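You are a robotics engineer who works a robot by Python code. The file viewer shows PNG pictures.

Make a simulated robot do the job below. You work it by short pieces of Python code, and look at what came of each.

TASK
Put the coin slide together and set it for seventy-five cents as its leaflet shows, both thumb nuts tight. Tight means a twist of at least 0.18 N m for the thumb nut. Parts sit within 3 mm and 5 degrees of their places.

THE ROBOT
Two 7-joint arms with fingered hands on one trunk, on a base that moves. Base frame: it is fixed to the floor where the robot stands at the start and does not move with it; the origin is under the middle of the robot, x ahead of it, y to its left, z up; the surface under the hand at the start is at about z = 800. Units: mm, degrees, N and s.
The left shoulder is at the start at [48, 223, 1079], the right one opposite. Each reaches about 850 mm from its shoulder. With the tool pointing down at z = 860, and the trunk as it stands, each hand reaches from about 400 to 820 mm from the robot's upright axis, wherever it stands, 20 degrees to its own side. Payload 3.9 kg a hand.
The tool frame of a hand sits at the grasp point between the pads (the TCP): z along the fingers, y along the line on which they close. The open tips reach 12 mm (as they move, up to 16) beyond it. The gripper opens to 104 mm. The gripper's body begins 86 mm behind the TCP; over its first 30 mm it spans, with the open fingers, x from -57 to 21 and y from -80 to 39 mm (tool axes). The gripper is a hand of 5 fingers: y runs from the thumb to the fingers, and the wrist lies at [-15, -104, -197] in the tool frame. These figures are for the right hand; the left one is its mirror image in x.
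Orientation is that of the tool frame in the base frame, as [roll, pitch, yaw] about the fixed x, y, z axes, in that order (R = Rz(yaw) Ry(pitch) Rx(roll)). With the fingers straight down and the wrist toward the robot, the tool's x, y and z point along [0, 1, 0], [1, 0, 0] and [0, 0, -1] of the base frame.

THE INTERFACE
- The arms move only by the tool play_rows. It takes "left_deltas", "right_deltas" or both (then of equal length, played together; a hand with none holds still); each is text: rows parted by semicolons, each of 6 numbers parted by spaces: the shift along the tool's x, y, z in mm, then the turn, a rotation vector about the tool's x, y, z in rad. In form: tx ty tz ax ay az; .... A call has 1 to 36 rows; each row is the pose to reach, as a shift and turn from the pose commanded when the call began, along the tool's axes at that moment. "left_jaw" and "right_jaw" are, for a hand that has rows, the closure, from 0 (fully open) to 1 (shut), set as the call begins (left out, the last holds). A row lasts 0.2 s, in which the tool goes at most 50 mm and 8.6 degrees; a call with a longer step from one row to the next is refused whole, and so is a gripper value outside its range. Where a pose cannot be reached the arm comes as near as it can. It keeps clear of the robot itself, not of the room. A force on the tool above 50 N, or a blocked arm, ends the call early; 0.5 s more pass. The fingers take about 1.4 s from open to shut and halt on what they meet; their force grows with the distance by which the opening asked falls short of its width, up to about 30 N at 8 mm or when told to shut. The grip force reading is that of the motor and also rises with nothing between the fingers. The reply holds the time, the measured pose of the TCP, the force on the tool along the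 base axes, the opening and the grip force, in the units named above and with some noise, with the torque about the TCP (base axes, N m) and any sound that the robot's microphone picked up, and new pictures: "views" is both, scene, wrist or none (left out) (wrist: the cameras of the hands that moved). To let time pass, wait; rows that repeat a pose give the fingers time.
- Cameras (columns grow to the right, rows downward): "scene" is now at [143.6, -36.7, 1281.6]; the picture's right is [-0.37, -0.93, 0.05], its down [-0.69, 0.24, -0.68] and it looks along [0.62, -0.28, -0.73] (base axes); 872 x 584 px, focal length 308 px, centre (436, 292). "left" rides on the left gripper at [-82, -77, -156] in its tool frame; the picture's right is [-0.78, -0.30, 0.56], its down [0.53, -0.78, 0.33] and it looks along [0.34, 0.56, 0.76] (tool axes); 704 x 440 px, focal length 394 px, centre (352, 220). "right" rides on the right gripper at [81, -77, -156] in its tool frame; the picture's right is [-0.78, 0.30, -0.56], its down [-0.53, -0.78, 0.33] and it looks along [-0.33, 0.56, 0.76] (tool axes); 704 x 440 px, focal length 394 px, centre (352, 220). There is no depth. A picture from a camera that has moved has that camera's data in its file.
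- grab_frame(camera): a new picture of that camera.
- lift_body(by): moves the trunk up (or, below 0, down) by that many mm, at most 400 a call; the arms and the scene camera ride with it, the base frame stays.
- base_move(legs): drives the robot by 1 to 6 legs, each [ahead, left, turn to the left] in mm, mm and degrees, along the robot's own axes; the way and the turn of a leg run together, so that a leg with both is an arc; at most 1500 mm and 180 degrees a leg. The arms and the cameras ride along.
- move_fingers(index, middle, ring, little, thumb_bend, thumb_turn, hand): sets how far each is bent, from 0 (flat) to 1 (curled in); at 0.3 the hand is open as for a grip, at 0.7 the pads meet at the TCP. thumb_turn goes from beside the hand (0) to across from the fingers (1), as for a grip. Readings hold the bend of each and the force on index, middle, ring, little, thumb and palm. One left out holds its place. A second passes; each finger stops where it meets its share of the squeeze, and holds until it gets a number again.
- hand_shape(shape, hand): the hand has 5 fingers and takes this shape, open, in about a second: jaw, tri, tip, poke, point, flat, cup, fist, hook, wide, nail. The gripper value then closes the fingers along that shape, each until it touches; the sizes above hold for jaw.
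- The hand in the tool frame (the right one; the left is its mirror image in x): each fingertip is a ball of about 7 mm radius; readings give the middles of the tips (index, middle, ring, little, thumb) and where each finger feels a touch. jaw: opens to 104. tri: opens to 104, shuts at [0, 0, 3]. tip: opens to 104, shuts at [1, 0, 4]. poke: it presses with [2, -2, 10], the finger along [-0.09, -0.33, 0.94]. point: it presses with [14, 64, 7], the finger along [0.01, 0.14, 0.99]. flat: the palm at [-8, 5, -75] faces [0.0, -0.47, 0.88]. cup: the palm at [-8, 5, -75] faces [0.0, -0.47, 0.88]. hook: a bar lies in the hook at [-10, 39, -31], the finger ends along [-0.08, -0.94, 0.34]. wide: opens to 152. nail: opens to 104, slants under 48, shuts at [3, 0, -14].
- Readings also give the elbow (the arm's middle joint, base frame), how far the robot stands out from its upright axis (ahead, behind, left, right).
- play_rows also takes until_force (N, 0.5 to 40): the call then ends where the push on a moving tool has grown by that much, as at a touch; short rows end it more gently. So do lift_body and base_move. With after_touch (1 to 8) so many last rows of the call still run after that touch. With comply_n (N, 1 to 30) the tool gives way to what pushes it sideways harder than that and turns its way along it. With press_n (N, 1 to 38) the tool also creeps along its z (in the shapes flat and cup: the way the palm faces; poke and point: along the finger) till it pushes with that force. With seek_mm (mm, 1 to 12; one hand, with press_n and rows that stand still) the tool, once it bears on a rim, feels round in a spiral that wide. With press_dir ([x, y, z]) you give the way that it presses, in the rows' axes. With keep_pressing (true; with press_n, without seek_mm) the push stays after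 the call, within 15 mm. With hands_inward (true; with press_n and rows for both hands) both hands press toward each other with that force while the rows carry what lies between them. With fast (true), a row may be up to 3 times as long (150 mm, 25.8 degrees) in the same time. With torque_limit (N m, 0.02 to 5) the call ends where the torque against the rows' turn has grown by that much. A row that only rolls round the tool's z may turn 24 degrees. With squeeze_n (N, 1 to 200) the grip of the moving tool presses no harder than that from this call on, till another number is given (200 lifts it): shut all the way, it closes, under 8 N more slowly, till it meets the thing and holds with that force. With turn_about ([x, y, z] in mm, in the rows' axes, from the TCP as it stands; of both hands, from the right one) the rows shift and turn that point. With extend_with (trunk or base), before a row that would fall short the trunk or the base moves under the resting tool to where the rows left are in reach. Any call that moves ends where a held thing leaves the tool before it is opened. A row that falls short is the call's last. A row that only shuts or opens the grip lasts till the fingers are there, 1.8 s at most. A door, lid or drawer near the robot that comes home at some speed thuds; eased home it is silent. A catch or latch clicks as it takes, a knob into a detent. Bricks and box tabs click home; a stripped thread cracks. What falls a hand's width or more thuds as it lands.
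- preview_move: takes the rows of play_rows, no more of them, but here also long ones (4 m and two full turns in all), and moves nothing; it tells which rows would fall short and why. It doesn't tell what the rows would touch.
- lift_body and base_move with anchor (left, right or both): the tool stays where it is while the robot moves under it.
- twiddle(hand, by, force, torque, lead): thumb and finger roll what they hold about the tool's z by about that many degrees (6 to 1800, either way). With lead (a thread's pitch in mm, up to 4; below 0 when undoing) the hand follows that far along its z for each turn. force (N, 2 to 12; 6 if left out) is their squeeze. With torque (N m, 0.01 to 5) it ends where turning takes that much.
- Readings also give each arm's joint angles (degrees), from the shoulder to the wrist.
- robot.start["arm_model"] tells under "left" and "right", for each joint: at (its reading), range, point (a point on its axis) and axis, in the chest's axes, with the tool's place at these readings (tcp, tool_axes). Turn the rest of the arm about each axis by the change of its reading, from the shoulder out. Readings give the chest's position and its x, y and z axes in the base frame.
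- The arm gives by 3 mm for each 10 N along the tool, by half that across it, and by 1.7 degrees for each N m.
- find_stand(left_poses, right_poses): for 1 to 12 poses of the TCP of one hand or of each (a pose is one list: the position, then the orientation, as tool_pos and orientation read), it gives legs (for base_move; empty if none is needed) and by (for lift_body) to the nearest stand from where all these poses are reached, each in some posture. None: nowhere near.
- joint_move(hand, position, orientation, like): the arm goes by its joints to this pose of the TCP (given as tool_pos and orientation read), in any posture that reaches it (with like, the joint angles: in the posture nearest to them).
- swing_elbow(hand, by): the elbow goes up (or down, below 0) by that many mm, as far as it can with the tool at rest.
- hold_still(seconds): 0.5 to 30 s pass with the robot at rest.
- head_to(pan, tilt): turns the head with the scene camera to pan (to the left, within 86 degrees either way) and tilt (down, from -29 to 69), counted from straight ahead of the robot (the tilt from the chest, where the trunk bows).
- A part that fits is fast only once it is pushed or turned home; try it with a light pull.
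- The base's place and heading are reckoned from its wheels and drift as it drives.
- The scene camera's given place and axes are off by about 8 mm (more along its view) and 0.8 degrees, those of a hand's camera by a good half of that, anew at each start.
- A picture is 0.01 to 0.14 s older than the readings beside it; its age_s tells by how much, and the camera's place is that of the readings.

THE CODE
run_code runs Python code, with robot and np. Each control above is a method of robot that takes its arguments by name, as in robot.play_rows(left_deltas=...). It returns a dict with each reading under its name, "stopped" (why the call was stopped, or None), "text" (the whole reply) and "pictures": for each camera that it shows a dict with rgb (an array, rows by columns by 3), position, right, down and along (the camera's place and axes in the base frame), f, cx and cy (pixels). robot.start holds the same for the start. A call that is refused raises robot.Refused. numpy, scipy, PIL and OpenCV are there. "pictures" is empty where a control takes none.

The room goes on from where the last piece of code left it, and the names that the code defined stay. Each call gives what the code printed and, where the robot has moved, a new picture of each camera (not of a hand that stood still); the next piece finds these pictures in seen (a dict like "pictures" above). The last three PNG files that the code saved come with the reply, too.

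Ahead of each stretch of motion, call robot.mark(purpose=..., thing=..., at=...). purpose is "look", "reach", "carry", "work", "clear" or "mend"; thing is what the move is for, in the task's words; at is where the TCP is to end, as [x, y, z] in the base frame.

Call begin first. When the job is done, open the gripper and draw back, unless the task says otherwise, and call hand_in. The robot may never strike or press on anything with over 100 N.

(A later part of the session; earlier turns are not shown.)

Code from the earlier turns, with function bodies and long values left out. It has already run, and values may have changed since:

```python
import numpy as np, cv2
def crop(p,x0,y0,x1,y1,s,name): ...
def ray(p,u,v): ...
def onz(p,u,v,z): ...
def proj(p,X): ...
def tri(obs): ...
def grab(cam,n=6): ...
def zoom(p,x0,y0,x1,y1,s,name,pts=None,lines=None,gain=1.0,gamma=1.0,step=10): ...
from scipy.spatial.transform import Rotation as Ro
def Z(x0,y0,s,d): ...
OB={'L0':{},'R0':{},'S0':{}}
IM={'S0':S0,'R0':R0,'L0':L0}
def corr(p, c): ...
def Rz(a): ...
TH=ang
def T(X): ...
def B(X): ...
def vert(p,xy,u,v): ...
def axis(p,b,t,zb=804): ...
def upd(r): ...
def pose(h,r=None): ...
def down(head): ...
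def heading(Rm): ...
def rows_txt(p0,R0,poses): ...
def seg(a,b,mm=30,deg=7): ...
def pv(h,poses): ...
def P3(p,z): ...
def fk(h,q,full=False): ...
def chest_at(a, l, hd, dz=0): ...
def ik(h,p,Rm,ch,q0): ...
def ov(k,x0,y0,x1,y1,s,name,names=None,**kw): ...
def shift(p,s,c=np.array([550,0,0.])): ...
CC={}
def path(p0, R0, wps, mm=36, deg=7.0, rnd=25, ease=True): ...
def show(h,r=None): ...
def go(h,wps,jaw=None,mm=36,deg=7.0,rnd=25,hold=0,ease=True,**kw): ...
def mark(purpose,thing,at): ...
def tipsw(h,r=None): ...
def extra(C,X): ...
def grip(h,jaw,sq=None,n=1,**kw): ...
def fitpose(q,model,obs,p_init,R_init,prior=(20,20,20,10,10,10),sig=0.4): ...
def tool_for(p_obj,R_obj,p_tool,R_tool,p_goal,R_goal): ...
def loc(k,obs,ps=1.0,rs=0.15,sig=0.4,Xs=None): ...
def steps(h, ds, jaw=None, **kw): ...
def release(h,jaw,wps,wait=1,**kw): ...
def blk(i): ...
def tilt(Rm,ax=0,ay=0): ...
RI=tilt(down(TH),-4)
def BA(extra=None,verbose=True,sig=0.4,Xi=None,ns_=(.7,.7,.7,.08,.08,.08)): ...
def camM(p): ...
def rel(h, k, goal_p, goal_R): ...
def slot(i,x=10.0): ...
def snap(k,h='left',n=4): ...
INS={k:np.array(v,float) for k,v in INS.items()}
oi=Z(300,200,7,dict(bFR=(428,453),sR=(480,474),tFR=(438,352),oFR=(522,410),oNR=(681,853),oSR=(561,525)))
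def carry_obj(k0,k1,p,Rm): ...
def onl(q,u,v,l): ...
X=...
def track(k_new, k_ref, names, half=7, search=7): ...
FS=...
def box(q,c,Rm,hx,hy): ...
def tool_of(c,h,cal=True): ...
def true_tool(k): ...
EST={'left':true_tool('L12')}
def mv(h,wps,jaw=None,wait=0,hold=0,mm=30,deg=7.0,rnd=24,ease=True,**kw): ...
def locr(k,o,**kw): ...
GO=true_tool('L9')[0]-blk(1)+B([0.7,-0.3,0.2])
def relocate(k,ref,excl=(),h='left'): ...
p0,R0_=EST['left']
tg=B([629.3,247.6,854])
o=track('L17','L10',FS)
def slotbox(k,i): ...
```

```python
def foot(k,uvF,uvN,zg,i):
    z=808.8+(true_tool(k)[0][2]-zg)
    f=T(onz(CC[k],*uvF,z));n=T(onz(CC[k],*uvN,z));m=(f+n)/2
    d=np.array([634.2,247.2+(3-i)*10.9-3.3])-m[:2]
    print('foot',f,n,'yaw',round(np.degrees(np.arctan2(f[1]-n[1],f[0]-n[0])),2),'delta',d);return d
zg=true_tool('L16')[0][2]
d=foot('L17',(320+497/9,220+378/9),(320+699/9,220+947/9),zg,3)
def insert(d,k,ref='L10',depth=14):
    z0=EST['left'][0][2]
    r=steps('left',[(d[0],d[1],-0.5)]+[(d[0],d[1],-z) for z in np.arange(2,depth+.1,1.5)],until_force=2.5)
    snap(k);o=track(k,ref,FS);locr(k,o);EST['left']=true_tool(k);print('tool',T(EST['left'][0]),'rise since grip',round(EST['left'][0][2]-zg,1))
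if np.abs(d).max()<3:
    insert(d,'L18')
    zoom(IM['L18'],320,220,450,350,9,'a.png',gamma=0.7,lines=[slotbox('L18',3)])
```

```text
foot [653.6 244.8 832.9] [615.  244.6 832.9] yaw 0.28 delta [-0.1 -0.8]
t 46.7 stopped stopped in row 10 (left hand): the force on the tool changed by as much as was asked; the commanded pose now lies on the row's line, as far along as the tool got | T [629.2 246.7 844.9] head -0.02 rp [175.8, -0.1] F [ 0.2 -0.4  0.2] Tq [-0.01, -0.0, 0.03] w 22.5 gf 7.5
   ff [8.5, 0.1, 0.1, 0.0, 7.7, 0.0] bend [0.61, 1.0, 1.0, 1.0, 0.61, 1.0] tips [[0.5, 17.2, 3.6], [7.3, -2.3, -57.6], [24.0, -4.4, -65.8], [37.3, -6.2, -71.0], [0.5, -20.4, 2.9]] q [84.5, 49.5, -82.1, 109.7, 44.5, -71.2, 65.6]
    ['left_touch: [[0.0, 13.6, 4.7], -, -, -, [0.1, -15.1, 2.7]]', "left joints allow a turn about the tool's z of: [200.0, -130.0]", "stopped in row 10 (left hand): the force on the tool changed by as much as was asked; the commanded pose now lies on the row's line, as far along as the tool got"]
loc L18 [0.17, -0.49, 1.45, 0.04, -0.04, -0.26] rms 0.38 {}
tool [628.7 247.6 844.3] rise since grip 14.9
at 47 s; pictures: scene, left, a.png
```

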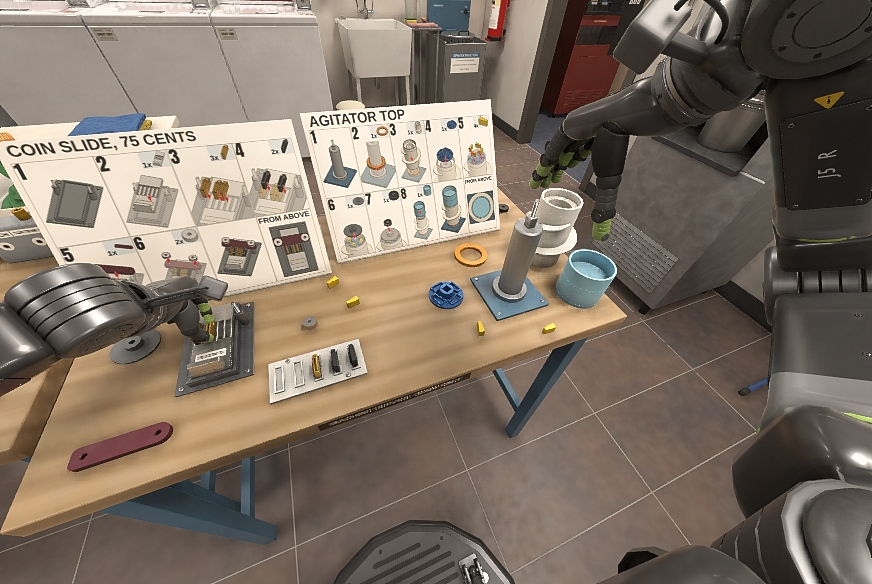

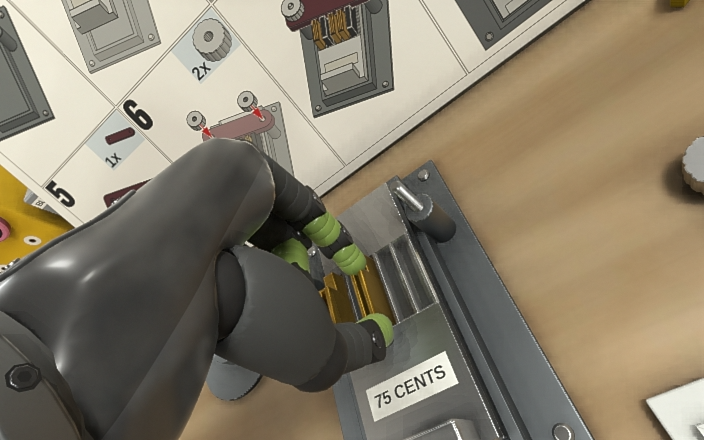

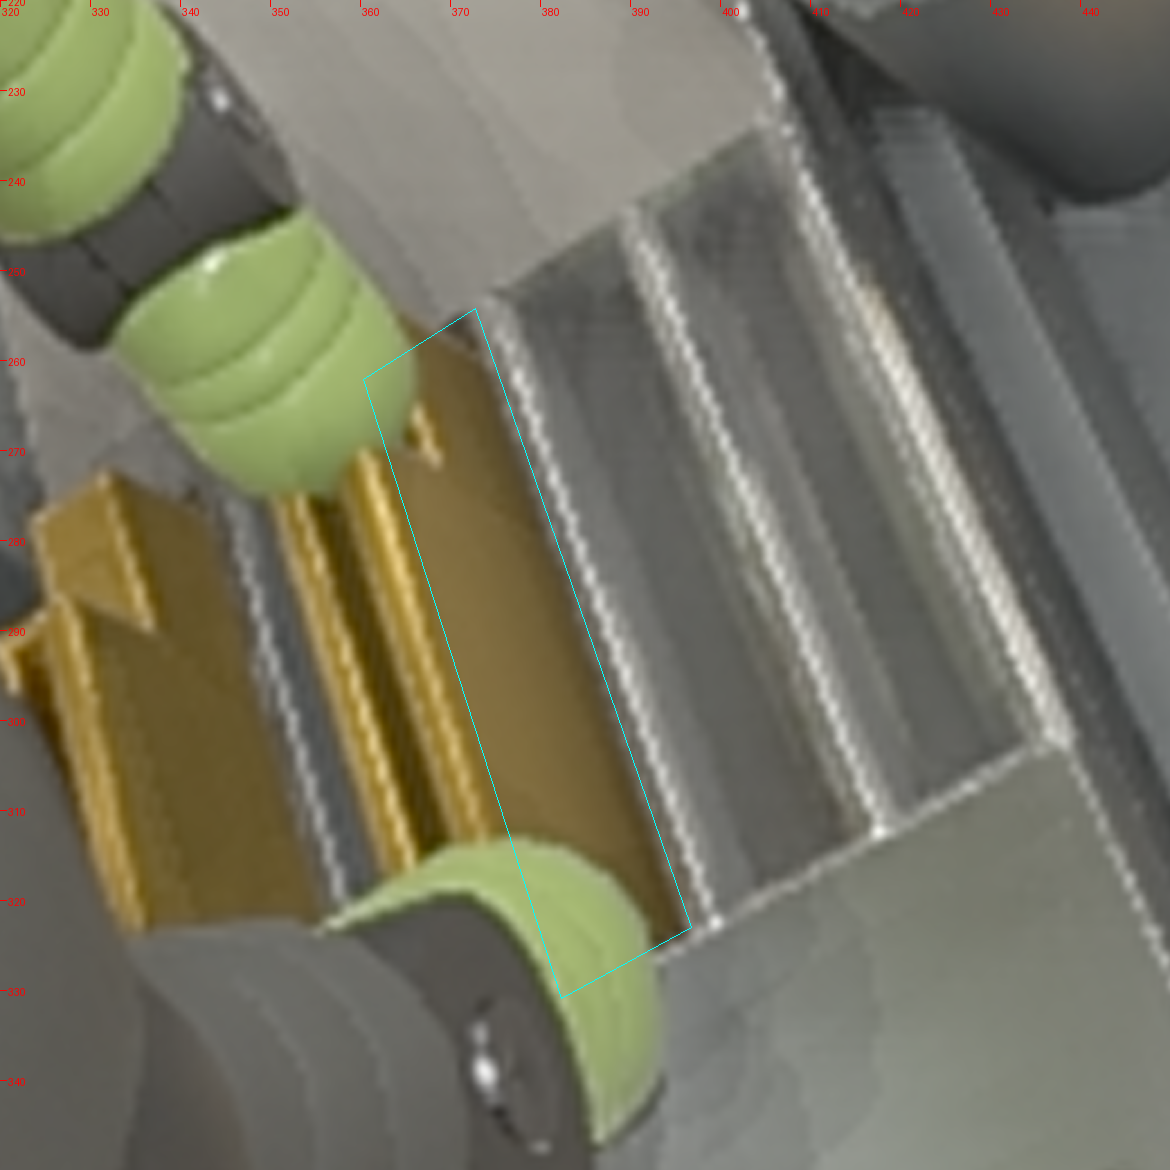

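```python
def to_insert(i,prev,name,k,ref):
    gp=blk(i)+GO;p0,R0_=EST['left']
    mark('clear',prev,P3(p0,882));grip('left',0.63)
    mark('reach',name,gp)
    mv('left',[(P3(p0,882),RI),(P3(gp,872),RI),(gp+[0,0,13],RI)])
    ex=tuple('%s%d'%(a,j) for a in 'bt' for j in range(1,i))
    o=relocate(k,ref,excl=ex);OB[k]=o;print(list(o));print('rel',T(EST['left'][0]-blk(i)))
    zoom(IM[k],300,200,480,380,7,'a.png',gamma=0.7,pts=proj(CC[k],np.array([X[n] for n in X if n[:2] in('b%d'%i,'t%d'%i)])))
to_insert(3,'brass insert 2','brass insert 3','L19','L13')
```

```text
t 48.2 stopped None | T [629.2 246.9 844.6] head -0.02 rp [175.8, -0.1] F [-0.6  0.3 -0.9] Tq [0.01, 0.02, 0.03] w 38.2 gf 0.1
   ff [0.1, 0.0, 0.0, 0.0, 0.1, 0.1] bend [0.54, 0.94, 0.96, 0.97, 0.55, 1.0] tips [[0.4, 27.3, 3.9], [9.3, -4.7, -47.7], [25.5, -7.1, -56.4], [37.2, -7.1, -63.6], [0.2, -26.6, 3.7]] q [84.4, 49.5, -82.1, 109.8, 44.4, -71.2, 65.6]
    ['left_mean force: [-0.19, 0.06, 0.37]', 'right_mean force: [-0.05, 0.15, -0.08]', "left joints allow a turn about the tool's z of: [200.0, -130.0]"]
t 50.7 stopped None | T [510.6  92.2 845.2] head -0.31 rp [176.2, 0.1] F [ 0.2 -0.6  0.1] Tq [0.0, 0.02, -0.03] w 38.2 gf 0.1
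   ff [0.1, 0.1, 0.0, 0.1, 0.1, 0.1] bend [0.54, 0.93, 0.95, 0.96, 0.55, 1.0] tips [[0.4, 27.3, 3.9], [9.3, -4.7, -47.7], [24.4, -7.0, -55.1], [36.1, -7.4, -62.2], [0.2, -26.6, 3.7]] q [84.5, 27.5, -86.2, 125.5, 38.4, -97.9, 92.0]
    ["left joints allow a turn about the tool's z of: [250.0, -80.0]"]
loc L19 [0.09, 0.32, -0.32, -0.09, 0.14, -0.05] rms 1.95 {'hs2': [0.7, 1.2], 'b5NR': [-9.5, -1.7]}
loc L19 [0.39, 0.57, -0.58, -0.03, 0.07, -0.01] rms 0.48 {'hs2': [0.6, 1.0]}
['hFR', 'hs2', 'nut1', 't3FL', 't3FR', 't4FL', 't4FR', 'b5NR', 't5FL', 't5FR', 'hNR', 'b3FL', 'b3NR']
rel [ 0.   0.2 16.4]
at 51 s; pictures: scene, left, a.png
```

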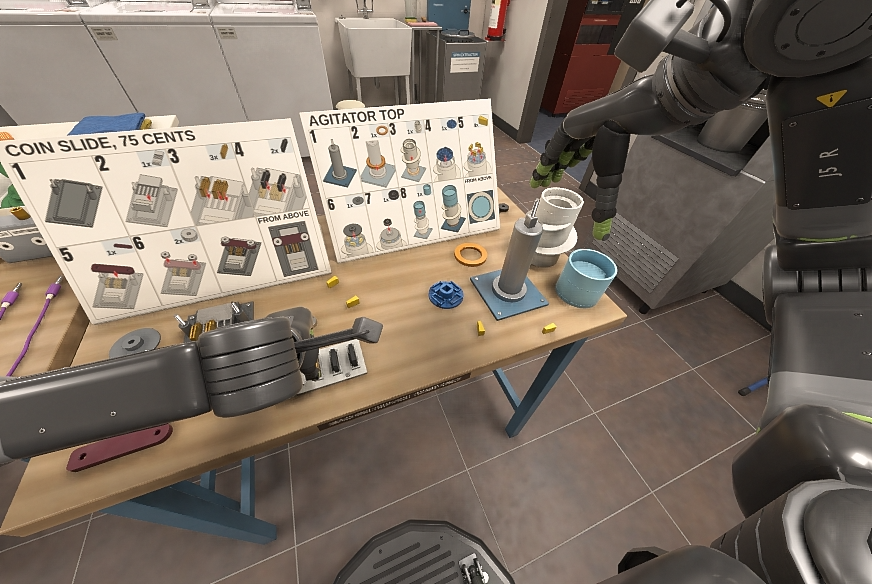

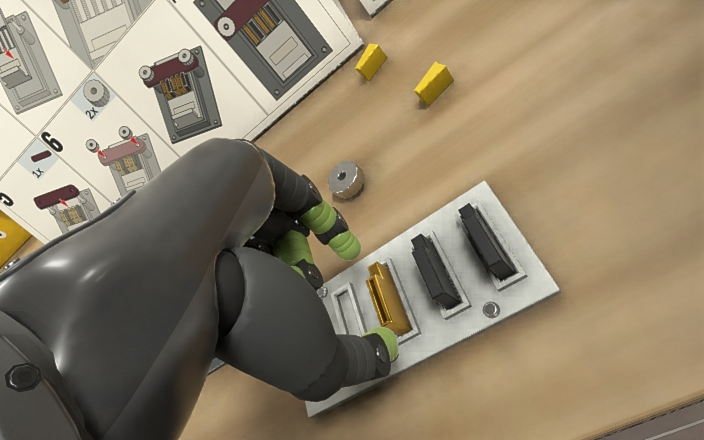

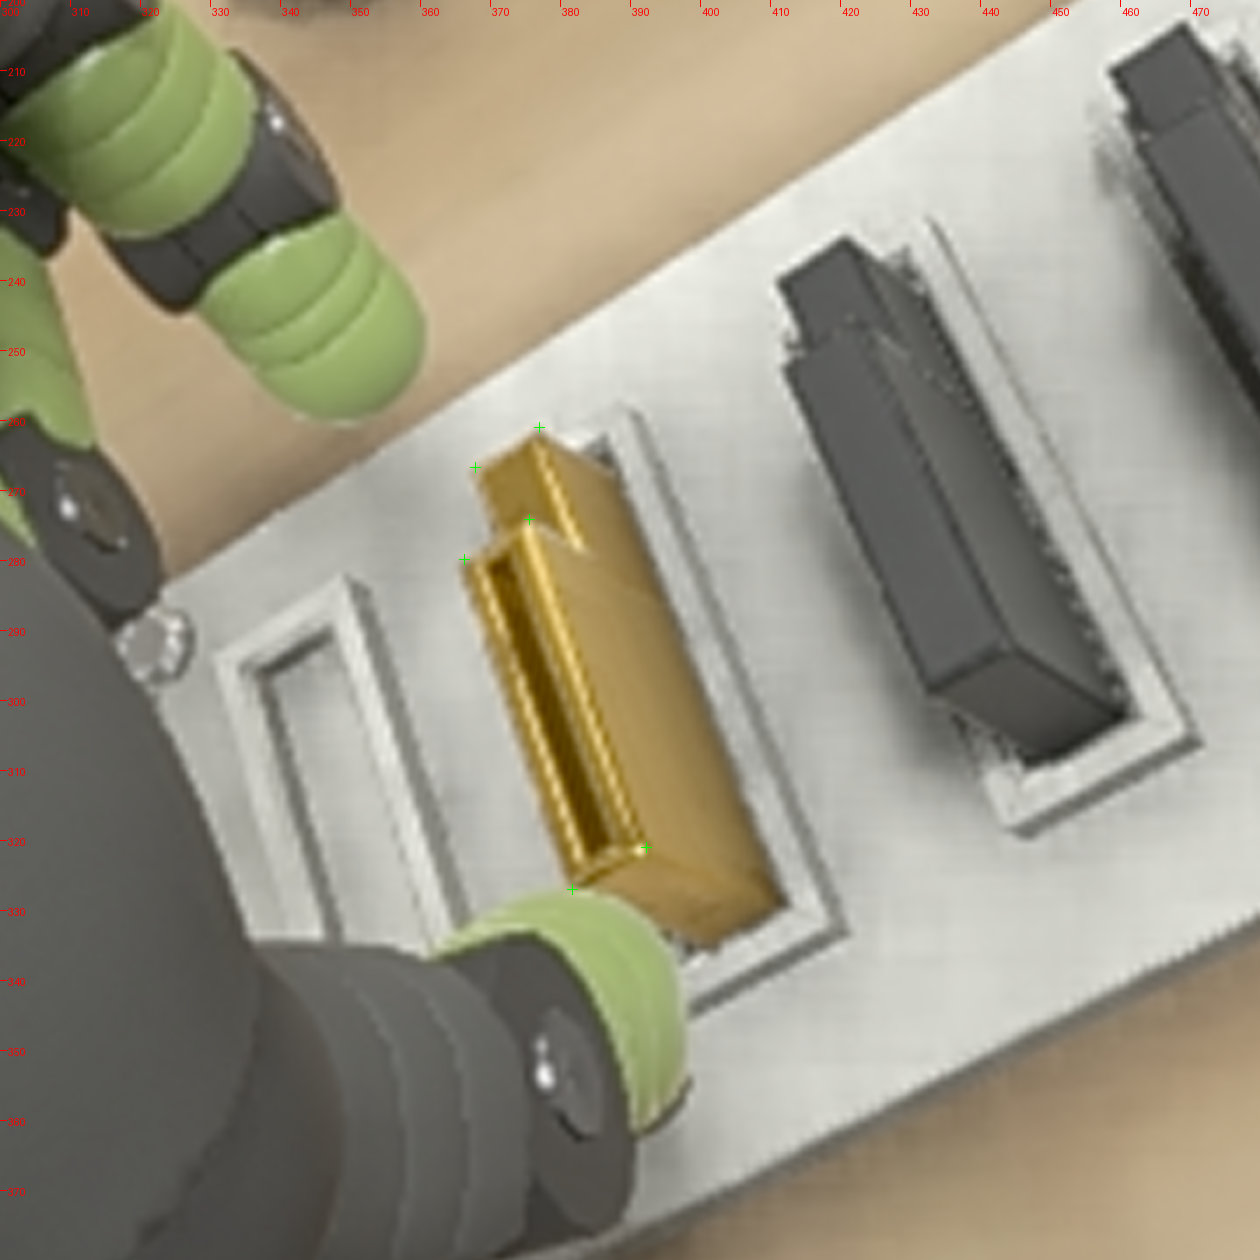

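```python
OB['L19'].pop('b5NR');OB['L19'].update(Z(300,200,7,dict(b4NL=(929,693),b4NR=(1013,649),b4FL=(781,367))))
locr('L19',OB['L19']);EST['left']=true_tool('L19');print('rel',T(EST['left'][0]-blk(3)))
r=mv('left',[(blk(3)+GO+B([0.3,0,1.5]),RI)],mm=8)
o=relocate('L20','L19',excl=('t3',));print('rel',T(EST['left'][0]-blk(3)))
zoom(IM['L20'],300,200,480,380,7,'a.png',gamma=0.8,pts=list(oi.values()))
```

```text
loc L19 [0.46, 0.26, -0.38, -0.09, 0.06, 0.01] rms 0.51 {'hs2': [0.6, 1.2], 't4FR': [-1.0, 1.0]}
rel [ 0.2  0.2 16.3]
t 51.7 stopped None | T [509.9  91.8 829.8] head 0.07 rp [175.7, -0.2] F [ 0.1 -0.3  0.2] Tq [-0.01, -0.03, -0.04] w 38.2 gf 0.0
   ff [0.1, 0.1, 0.0, 0.1, 0.0, 0.1] bend [0.54, 0.93, 0.95, 0.96, 0.55, 1.0] tips [[0.4, 27.3, 3.9], [9.3, -4.7, -47.7], [24.4, -7.0, -55.1], [36.1, -7.4, -62.2], [0.2, -26.6, 3.7]] q [82.9, 27.3, -87.8, 124.9, 35.5, -97.5, 92.8]
    ["left joints allow a turn about the tool's z of: [250.0, -80.0]"]
loc L20 [-0.3, -0.03, 0.57, -0.01, 0.03, 0.04] rms 0.58 {'hs2': [0.6, 1.5], 't4FR': [-1.3, 1.0]}
loc L20 [-0.28, -0.02, 0.79, 0.0, 0.02, 0.03] rms 0.5 {'t4FR': [-1.2, 1.1]}
rel [1.1 0.5 1. ]
at 52 s; pictures: scene, left, a.png
```

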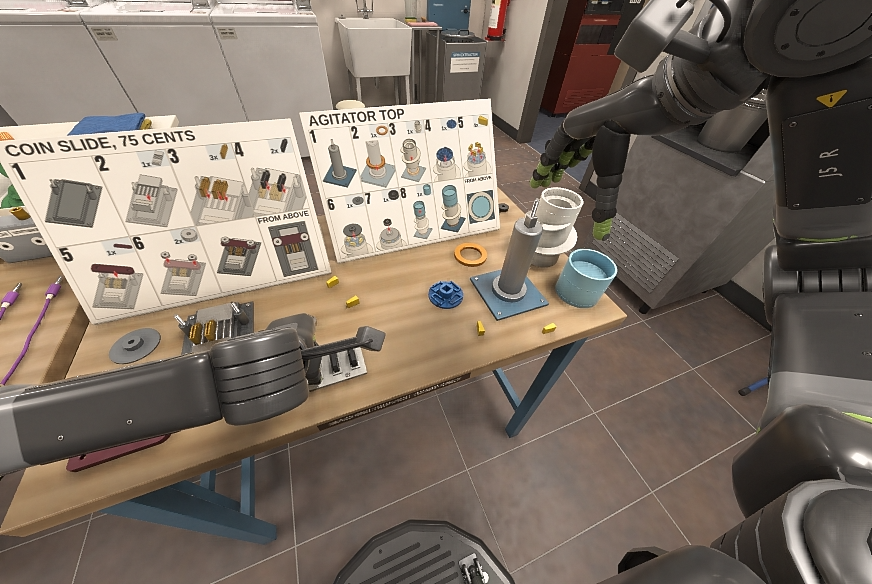

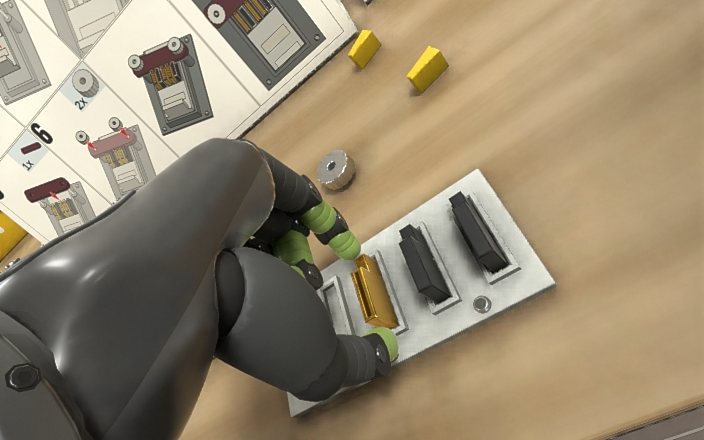

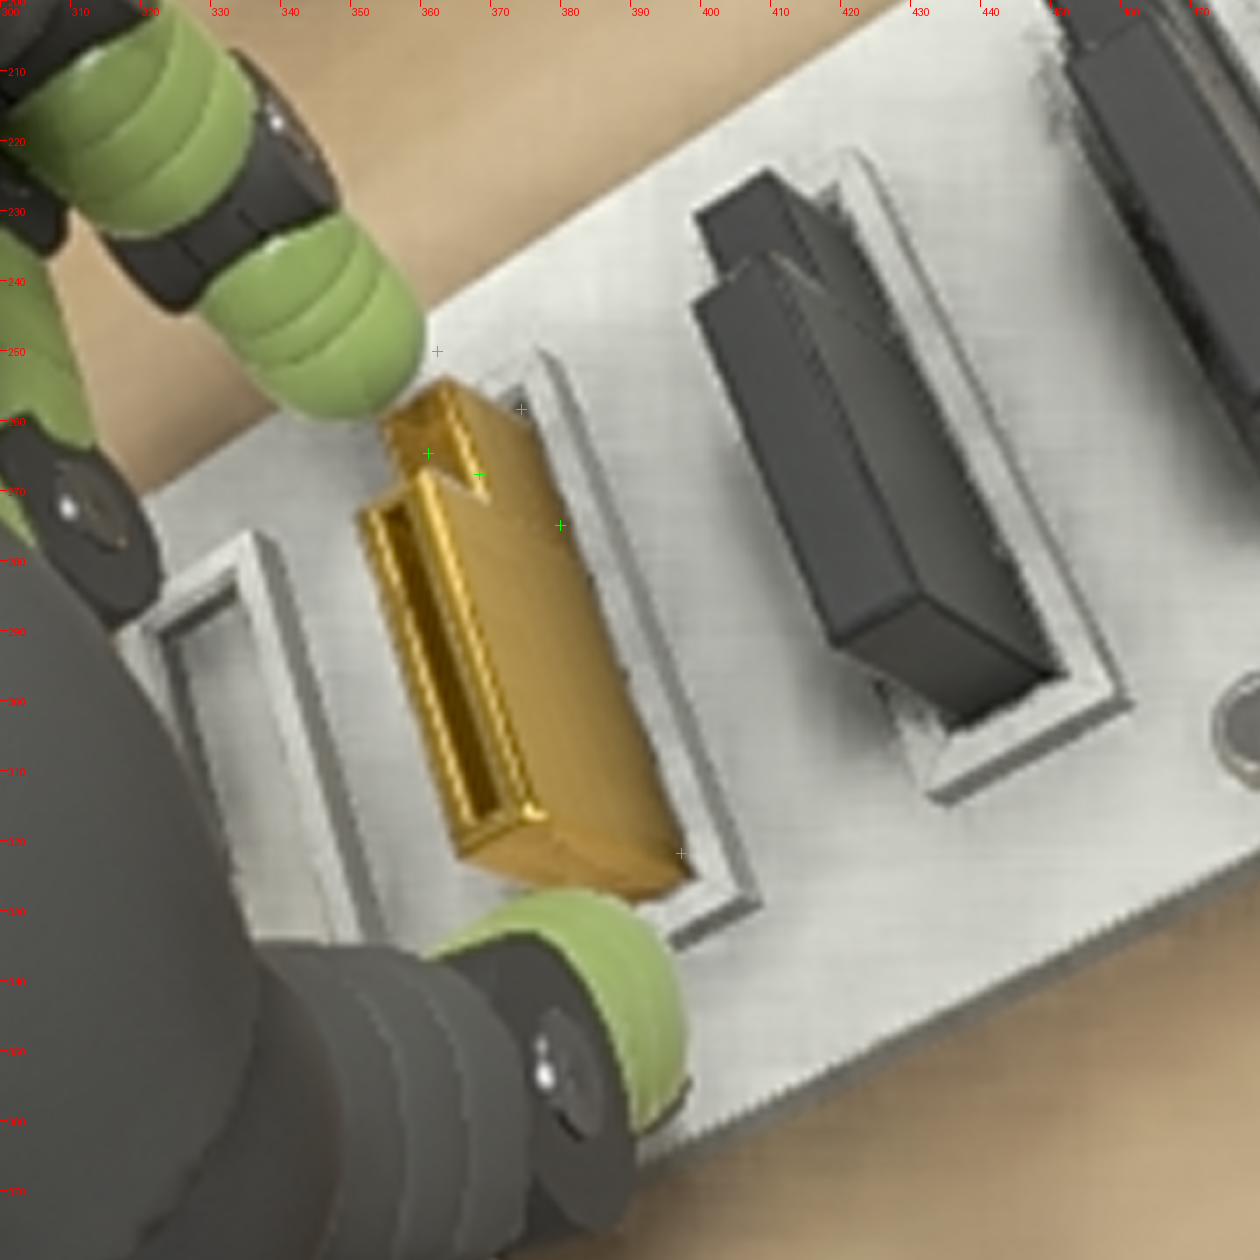

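```python
def grip_carry(i,sl,name,kg,ref,kh):
    global zg
    r=grip('left',1.0,8)
    relocate(kg,ref,excl=('t%d'%i,'b%d'%i));zg=EST['left'][0][2];print('rel',T(EST['left'][0]-blk(i)))
    tp=np.array(r['left_fingertips']);gap=tp[0,1]-tp[4,1]
    if not(36<gap<40 and r['left_finger forces'][0]>5 and r['left_finger forces'][4]>5):
        print('grip doubtful');zoom(IM[kg],300,200,480,380,7,'a.png',gamma=0.8,pts=list(oi.values()));return
    p0,R0_=EST['left'];tg=B([629.0,247.4+(3-sl)*10.9,854])
    mark('carry',name,P3(tg,844.5))
    mv('left',[(P3(p0,875),RI),(P3(tg,884),RI),(tg,RI)],mm=28)
    snap(kh);o=track(kh,'L10',FS);locr(kh,o);EST['left']=true_tool(kh);print(list(o),T(EST['left'][0]))
    zoom(IM[kg],320,220,450,350,9,'b.png',gamma=0.6)
    zoom(IM[kh],320,220,450,350,9,'a.png',gamma=0.6,lines=[slotbox(kh,sl)])
grip_carry(3,4,'brass insert 3','L21','L19','L22')
```

```text
t 52.9 stopped None | T [509.8  91.7 829.9] head 0.07 rp [175.7, -0.2] F [ 0.   0.1 -0.2] Tq [0.01, -0.04, 0.0] w 23.3 gf 8.4
   ff [6.7, 0.0, 0.0, 0.0, 6.6, 0.0] bend [0.62, 0.95, 0.96, 0.98, 0.6, 1.0] tips [[0.2, 16.8, 4.2], [9.5, -3.5, -50.6], [24.4, -7.6, -56.7], [36.4, -8.2, -64.0], [0.1, -21.0, 3.2]] q [82.9, 27.2, -87.8, 124.9, 35.5, -97.5, 92.8]
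    ['left_mean force: [-0.41, -0.04, -0.11]', 'left_touch: [[-0.7, 12.5, 4.7], -, -, -, [0.4, -14.8, 3.7]]', 'right_mean force: [0.28, -0.06, -0.16]', "left joints allow a turn about the tool's z of: [250.0, -80.0]"]
loc L21 [-0.34, -0.02, 0.43, -0.02, 0.02, 0.04] rms 0.6 {'hs2': [0.6, 1.3], 't4FR': [-1.2, 0.9]}
loc L21 [-0.29, -0.02, 0.73, -0.0, 0.01, 0.05] rms 0.52 {'t4FR': [-1.1, 1.0]}
rel [1.1 0.4 1.2]
t 55.5 stopped None | T [629.  236.1 853.7] head 0.1 rp [176.0, 0.2] F [-0.1 -0.4 -1.2] Tq [0.01, 0.04, -0.01] w 22.9 gf 8.3
   ff [7.4, 0.0, 0.1, 0.1, 7.4, 0.0] bend [0.61, 1.0, 1.0, 1.0, 0.61, 1.0] tips [[0.2, 16.8, 4.2], [9.4, -2.7, -58.5], [25.8, -4.5, -65.7], [36.5, -5.7, -69.7], [0.1, -21.0, 3.2]] q [85.5, 48.0, -81.5, 109.8, 45.6, -73.1, 66.0]
    ['left_touch: [[0.1, 12.0, 3.4], -, -, -, [0.1, -14.9, 3.2]]', "left joints allow a turn about the tool's z of: [200.0, -130.0]"]
loc L22 [1.06, -0.25, 1.51, -0.1, 0.08, -0.33] rms 0.46 {'F45': [0.3, 1.5]}
loc L22 [1.06, -0.3, 1.4, -0.09, 0.07, -0.33] rms 0.31 {}
['sFR', 'pFR', 'Slb1', 'Slb2', 'Slb3', 'N45', 'F12', 'F45', 'stR'] [628.6 236.8 853.6]
at 56 s; pictures: scene, left, b.png, a.png
```

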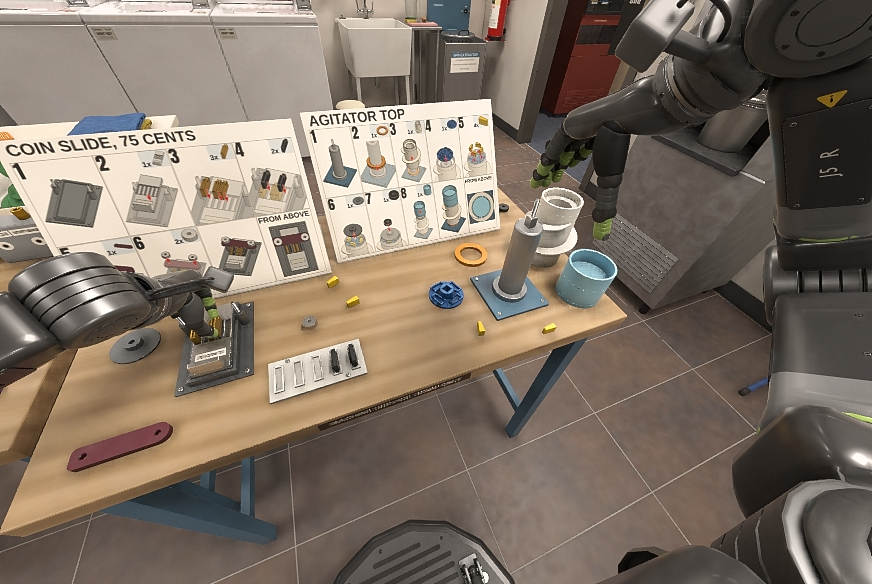

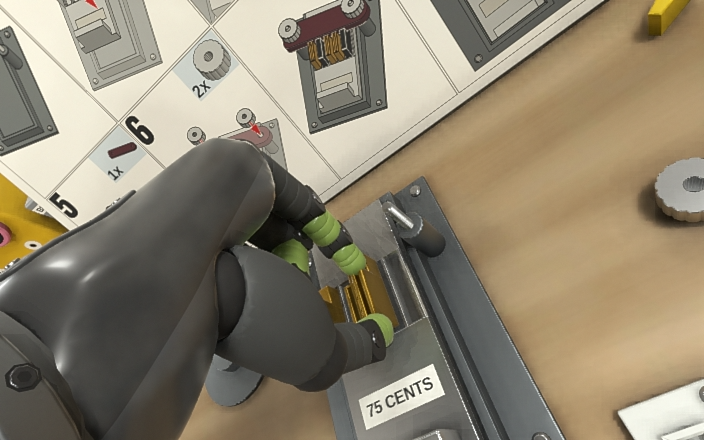

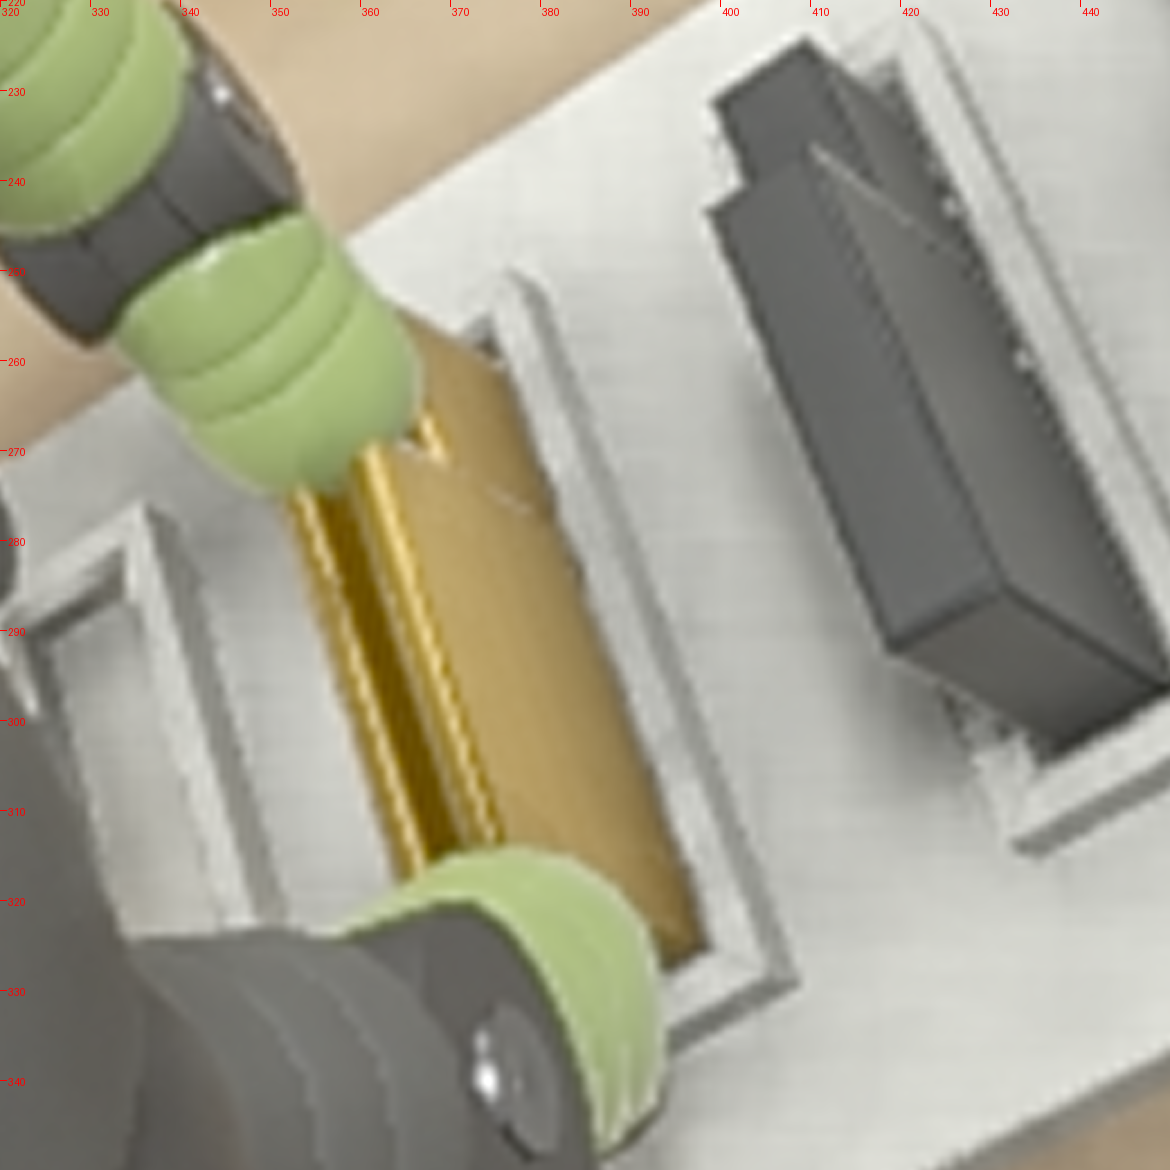

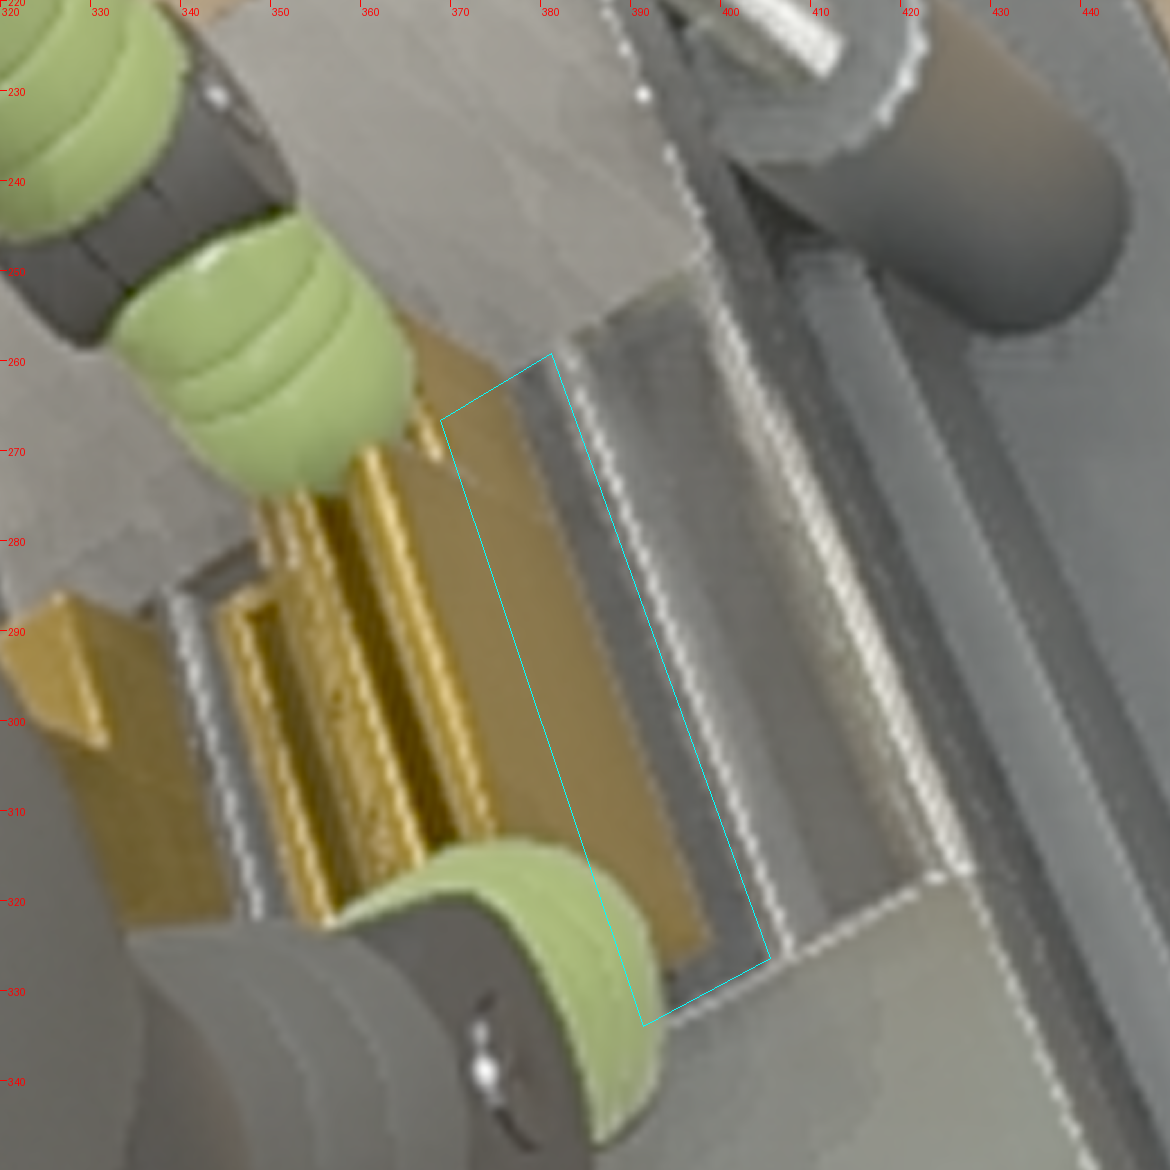

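```python
d=foot('L22',(320+503/9,220+376/9),(320+713/9,220+942/9),zg,4)
if np.abs(d).max()<3:
    insert(d+[0.4,0],'L23')
    zoom(IM['L23'],320,220,450,350,9,'a.png',gamma=0.7,lines=[slotbox('L23',4)])
```

```text
foot [652.2 233.  832.5] [613.6 232.3 832.5] yaw 0.97 delta [1.3 0.4]
t 57.3 stopped stopped in row 6 (left hand): the force on the tool changed by as much as was asked; the commanded pose now lies on the row's line, as far along as the tool got | T [630.7 235.1 852.4] head 0.01 rp [175.8, 0.3] F [-0.9 -0.9  3.4] Tq [0.03, -0.1, 0.01] w 21.7 gf 8.1
   ff [8.4, 0.0, 0.1, 0.0, 6.1, 0.1] bend [0.65, 1.0, 1.0, 1.0, 0.61, 1.0] tips [[-0.4, 14.1, 3.8], [9.4, -2.7, -58.5], [25.8, -4.5, -65.7], [36.5, -5.7, -69.7], [0.4, -17.1, 3.7]] q [85.1, 47.7, -81.5, 109.2, 45.0, -72.7, 66.0]
    ['left_touch: [[1.1, 14.2, 8.7], -, -, -, [-0.1, -13.1, 3.6]]', "left joints allow a turn about the tool's z of: [200.0, -130.0]", "stopped in row 6 (left hand): the force on the tool changed by as much as was asked; the commanded pose now lies on the row's line, as far along as the tool got"]
loc L23 [0.24, -0.76, 0.55, 0.03, 0.02, -0.17] rms 1.54 {'F23': [-6.2, -0.2], 'F45': [0.5, 2.3], 'stR': [-1.3, 0.0]}
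loc L23 [0.15, -0.7, 0.7, 0.03, 0.06, -0.19] rms 0.67 {'F45': [0.4, 2.2], 'stR': [-1.3, -0.1]}
loc L23 [0.17, -0.76, 0.57, 0.04, 0.05, -0.18] rms 0.42 {'stR': [-1.3, 0.1]}
tool [630.6 236.1 851.4] rise since grip 21.5
at 57 s; pictures: scene, a.png
```

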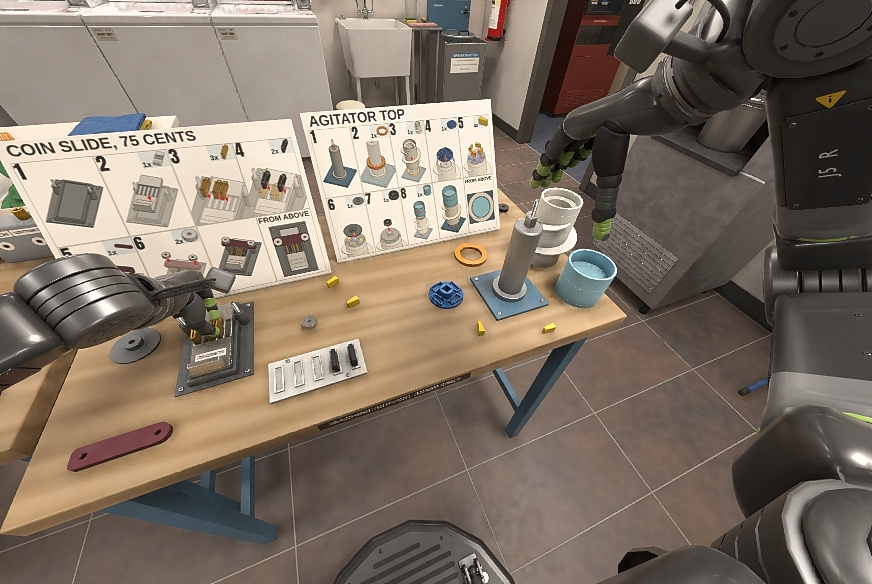

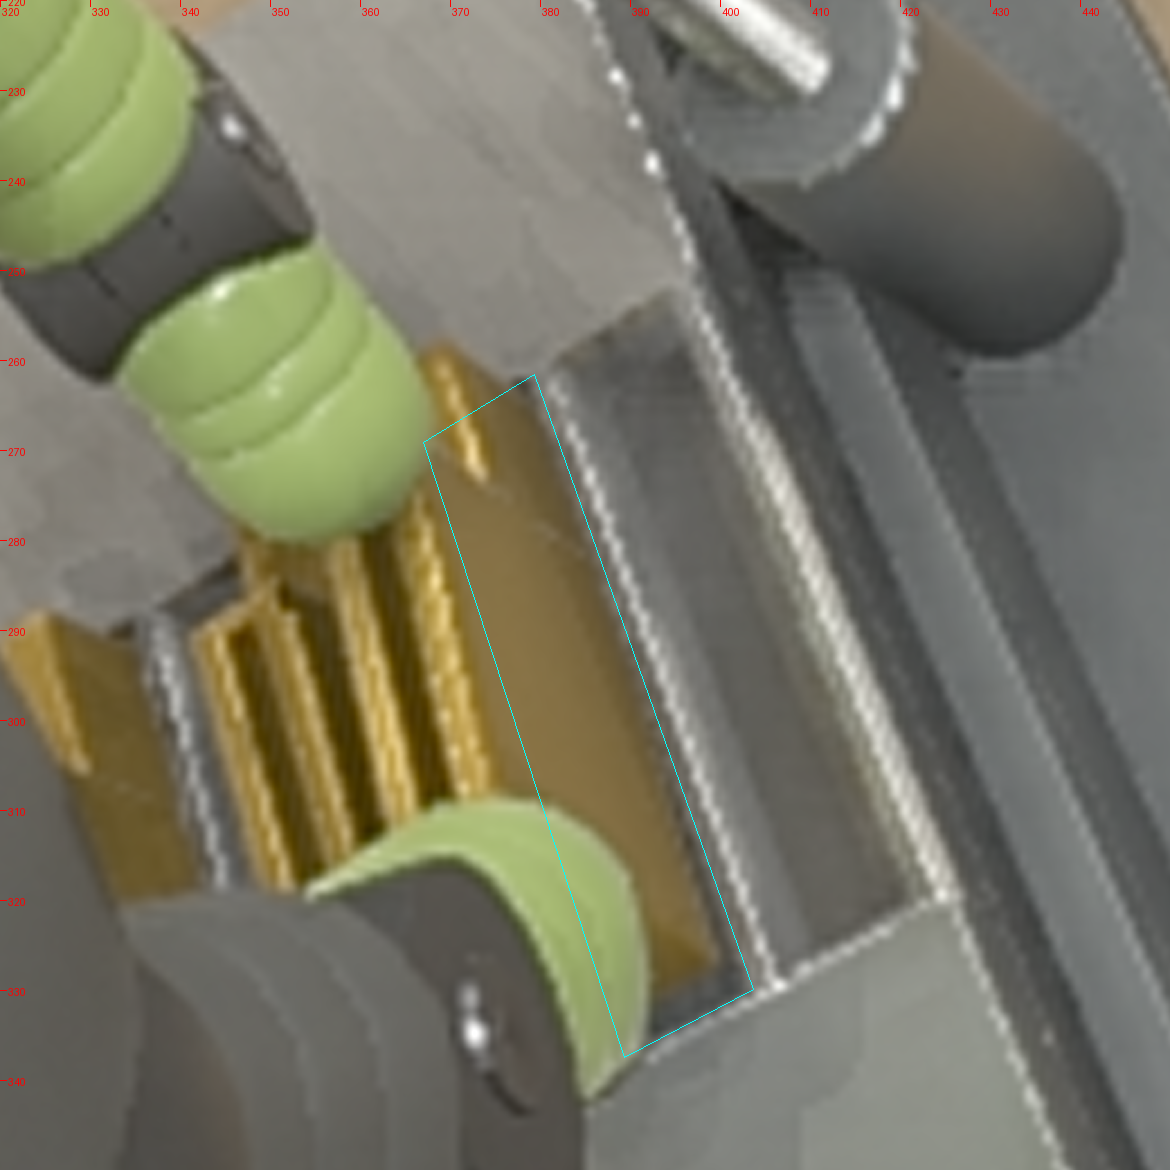

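```python
EDG=[('bFR','bNR'),('bFL','bNL'),('bFR','bFL'),('bNR','bNL'),('bFR','sR'),('sR','tFR'),('tFR','tFL'),('tFR','oFR'),('oFR','oNR'),('oNR','bNR'),('sR','oSR')]
INS2=dict(INS)
for n in ('oFR','oNR','oSR'): INS2[n]=INS[n]+[0,0,2.1]
for n in ('bFR','bFL','bNR','bNL'): INS2[n]=INS[n]-[0,0,0.4]
def wire(k,p,Rm): return [proj(CC[k],np.array([p+Rm@INS2[a],p+Rm@INS2[b]])) for a,b in EDG]
ob=Z(320,220,9,dict(tFR=(445,342),sR=(487,483),oNR=(716,968),oSR=(592,556),bFR=(424,492)))
pi_,Ri_=fitpose(CC['L23'],INS2,ob,B([634.7,236.3,824]),Rz(TH),prior=(3,1.5,3,8,15,3))
for n in INS: print(n,T(pi_+Ri_@INS[n]))
zoom(IM['L23'],335,245,420,345,12,'a.png',gamma=0.7,lines=wire('L23',pi_,Ri_))
zoom(IM['L23'],335,245,420,345,12,'b.png',gamma=0.8)
S2=grab('scene');zoom(S2,170,290,260,385,12,'c.png',gamma=0.7)
```

```text
fit [639.5 239.1 816.6] rpy(T) [-1.45, -3.73, -4.08] rms 1.13 {'sR': [0.7, 3.2], 'bFR': [-0.4, -1.3]}
bFR [645.6 236.  839.1]
bFL [646.1 242.5 838.9]
bNR [618.1 237.9 837.3]
bNL [618.6 244.4 837.1]
sR [646.1 235.7 830.6]
tFR [658.1 234.9 831.4]
tFL [658.5 241.4 831.2]
oFR [658.9 234.5 817.9]
oNR [619.5 237.3 815.4]
oSR [647.  235.3 817.2]
at 57 s; pictures: a.png, b.png, c.png
```

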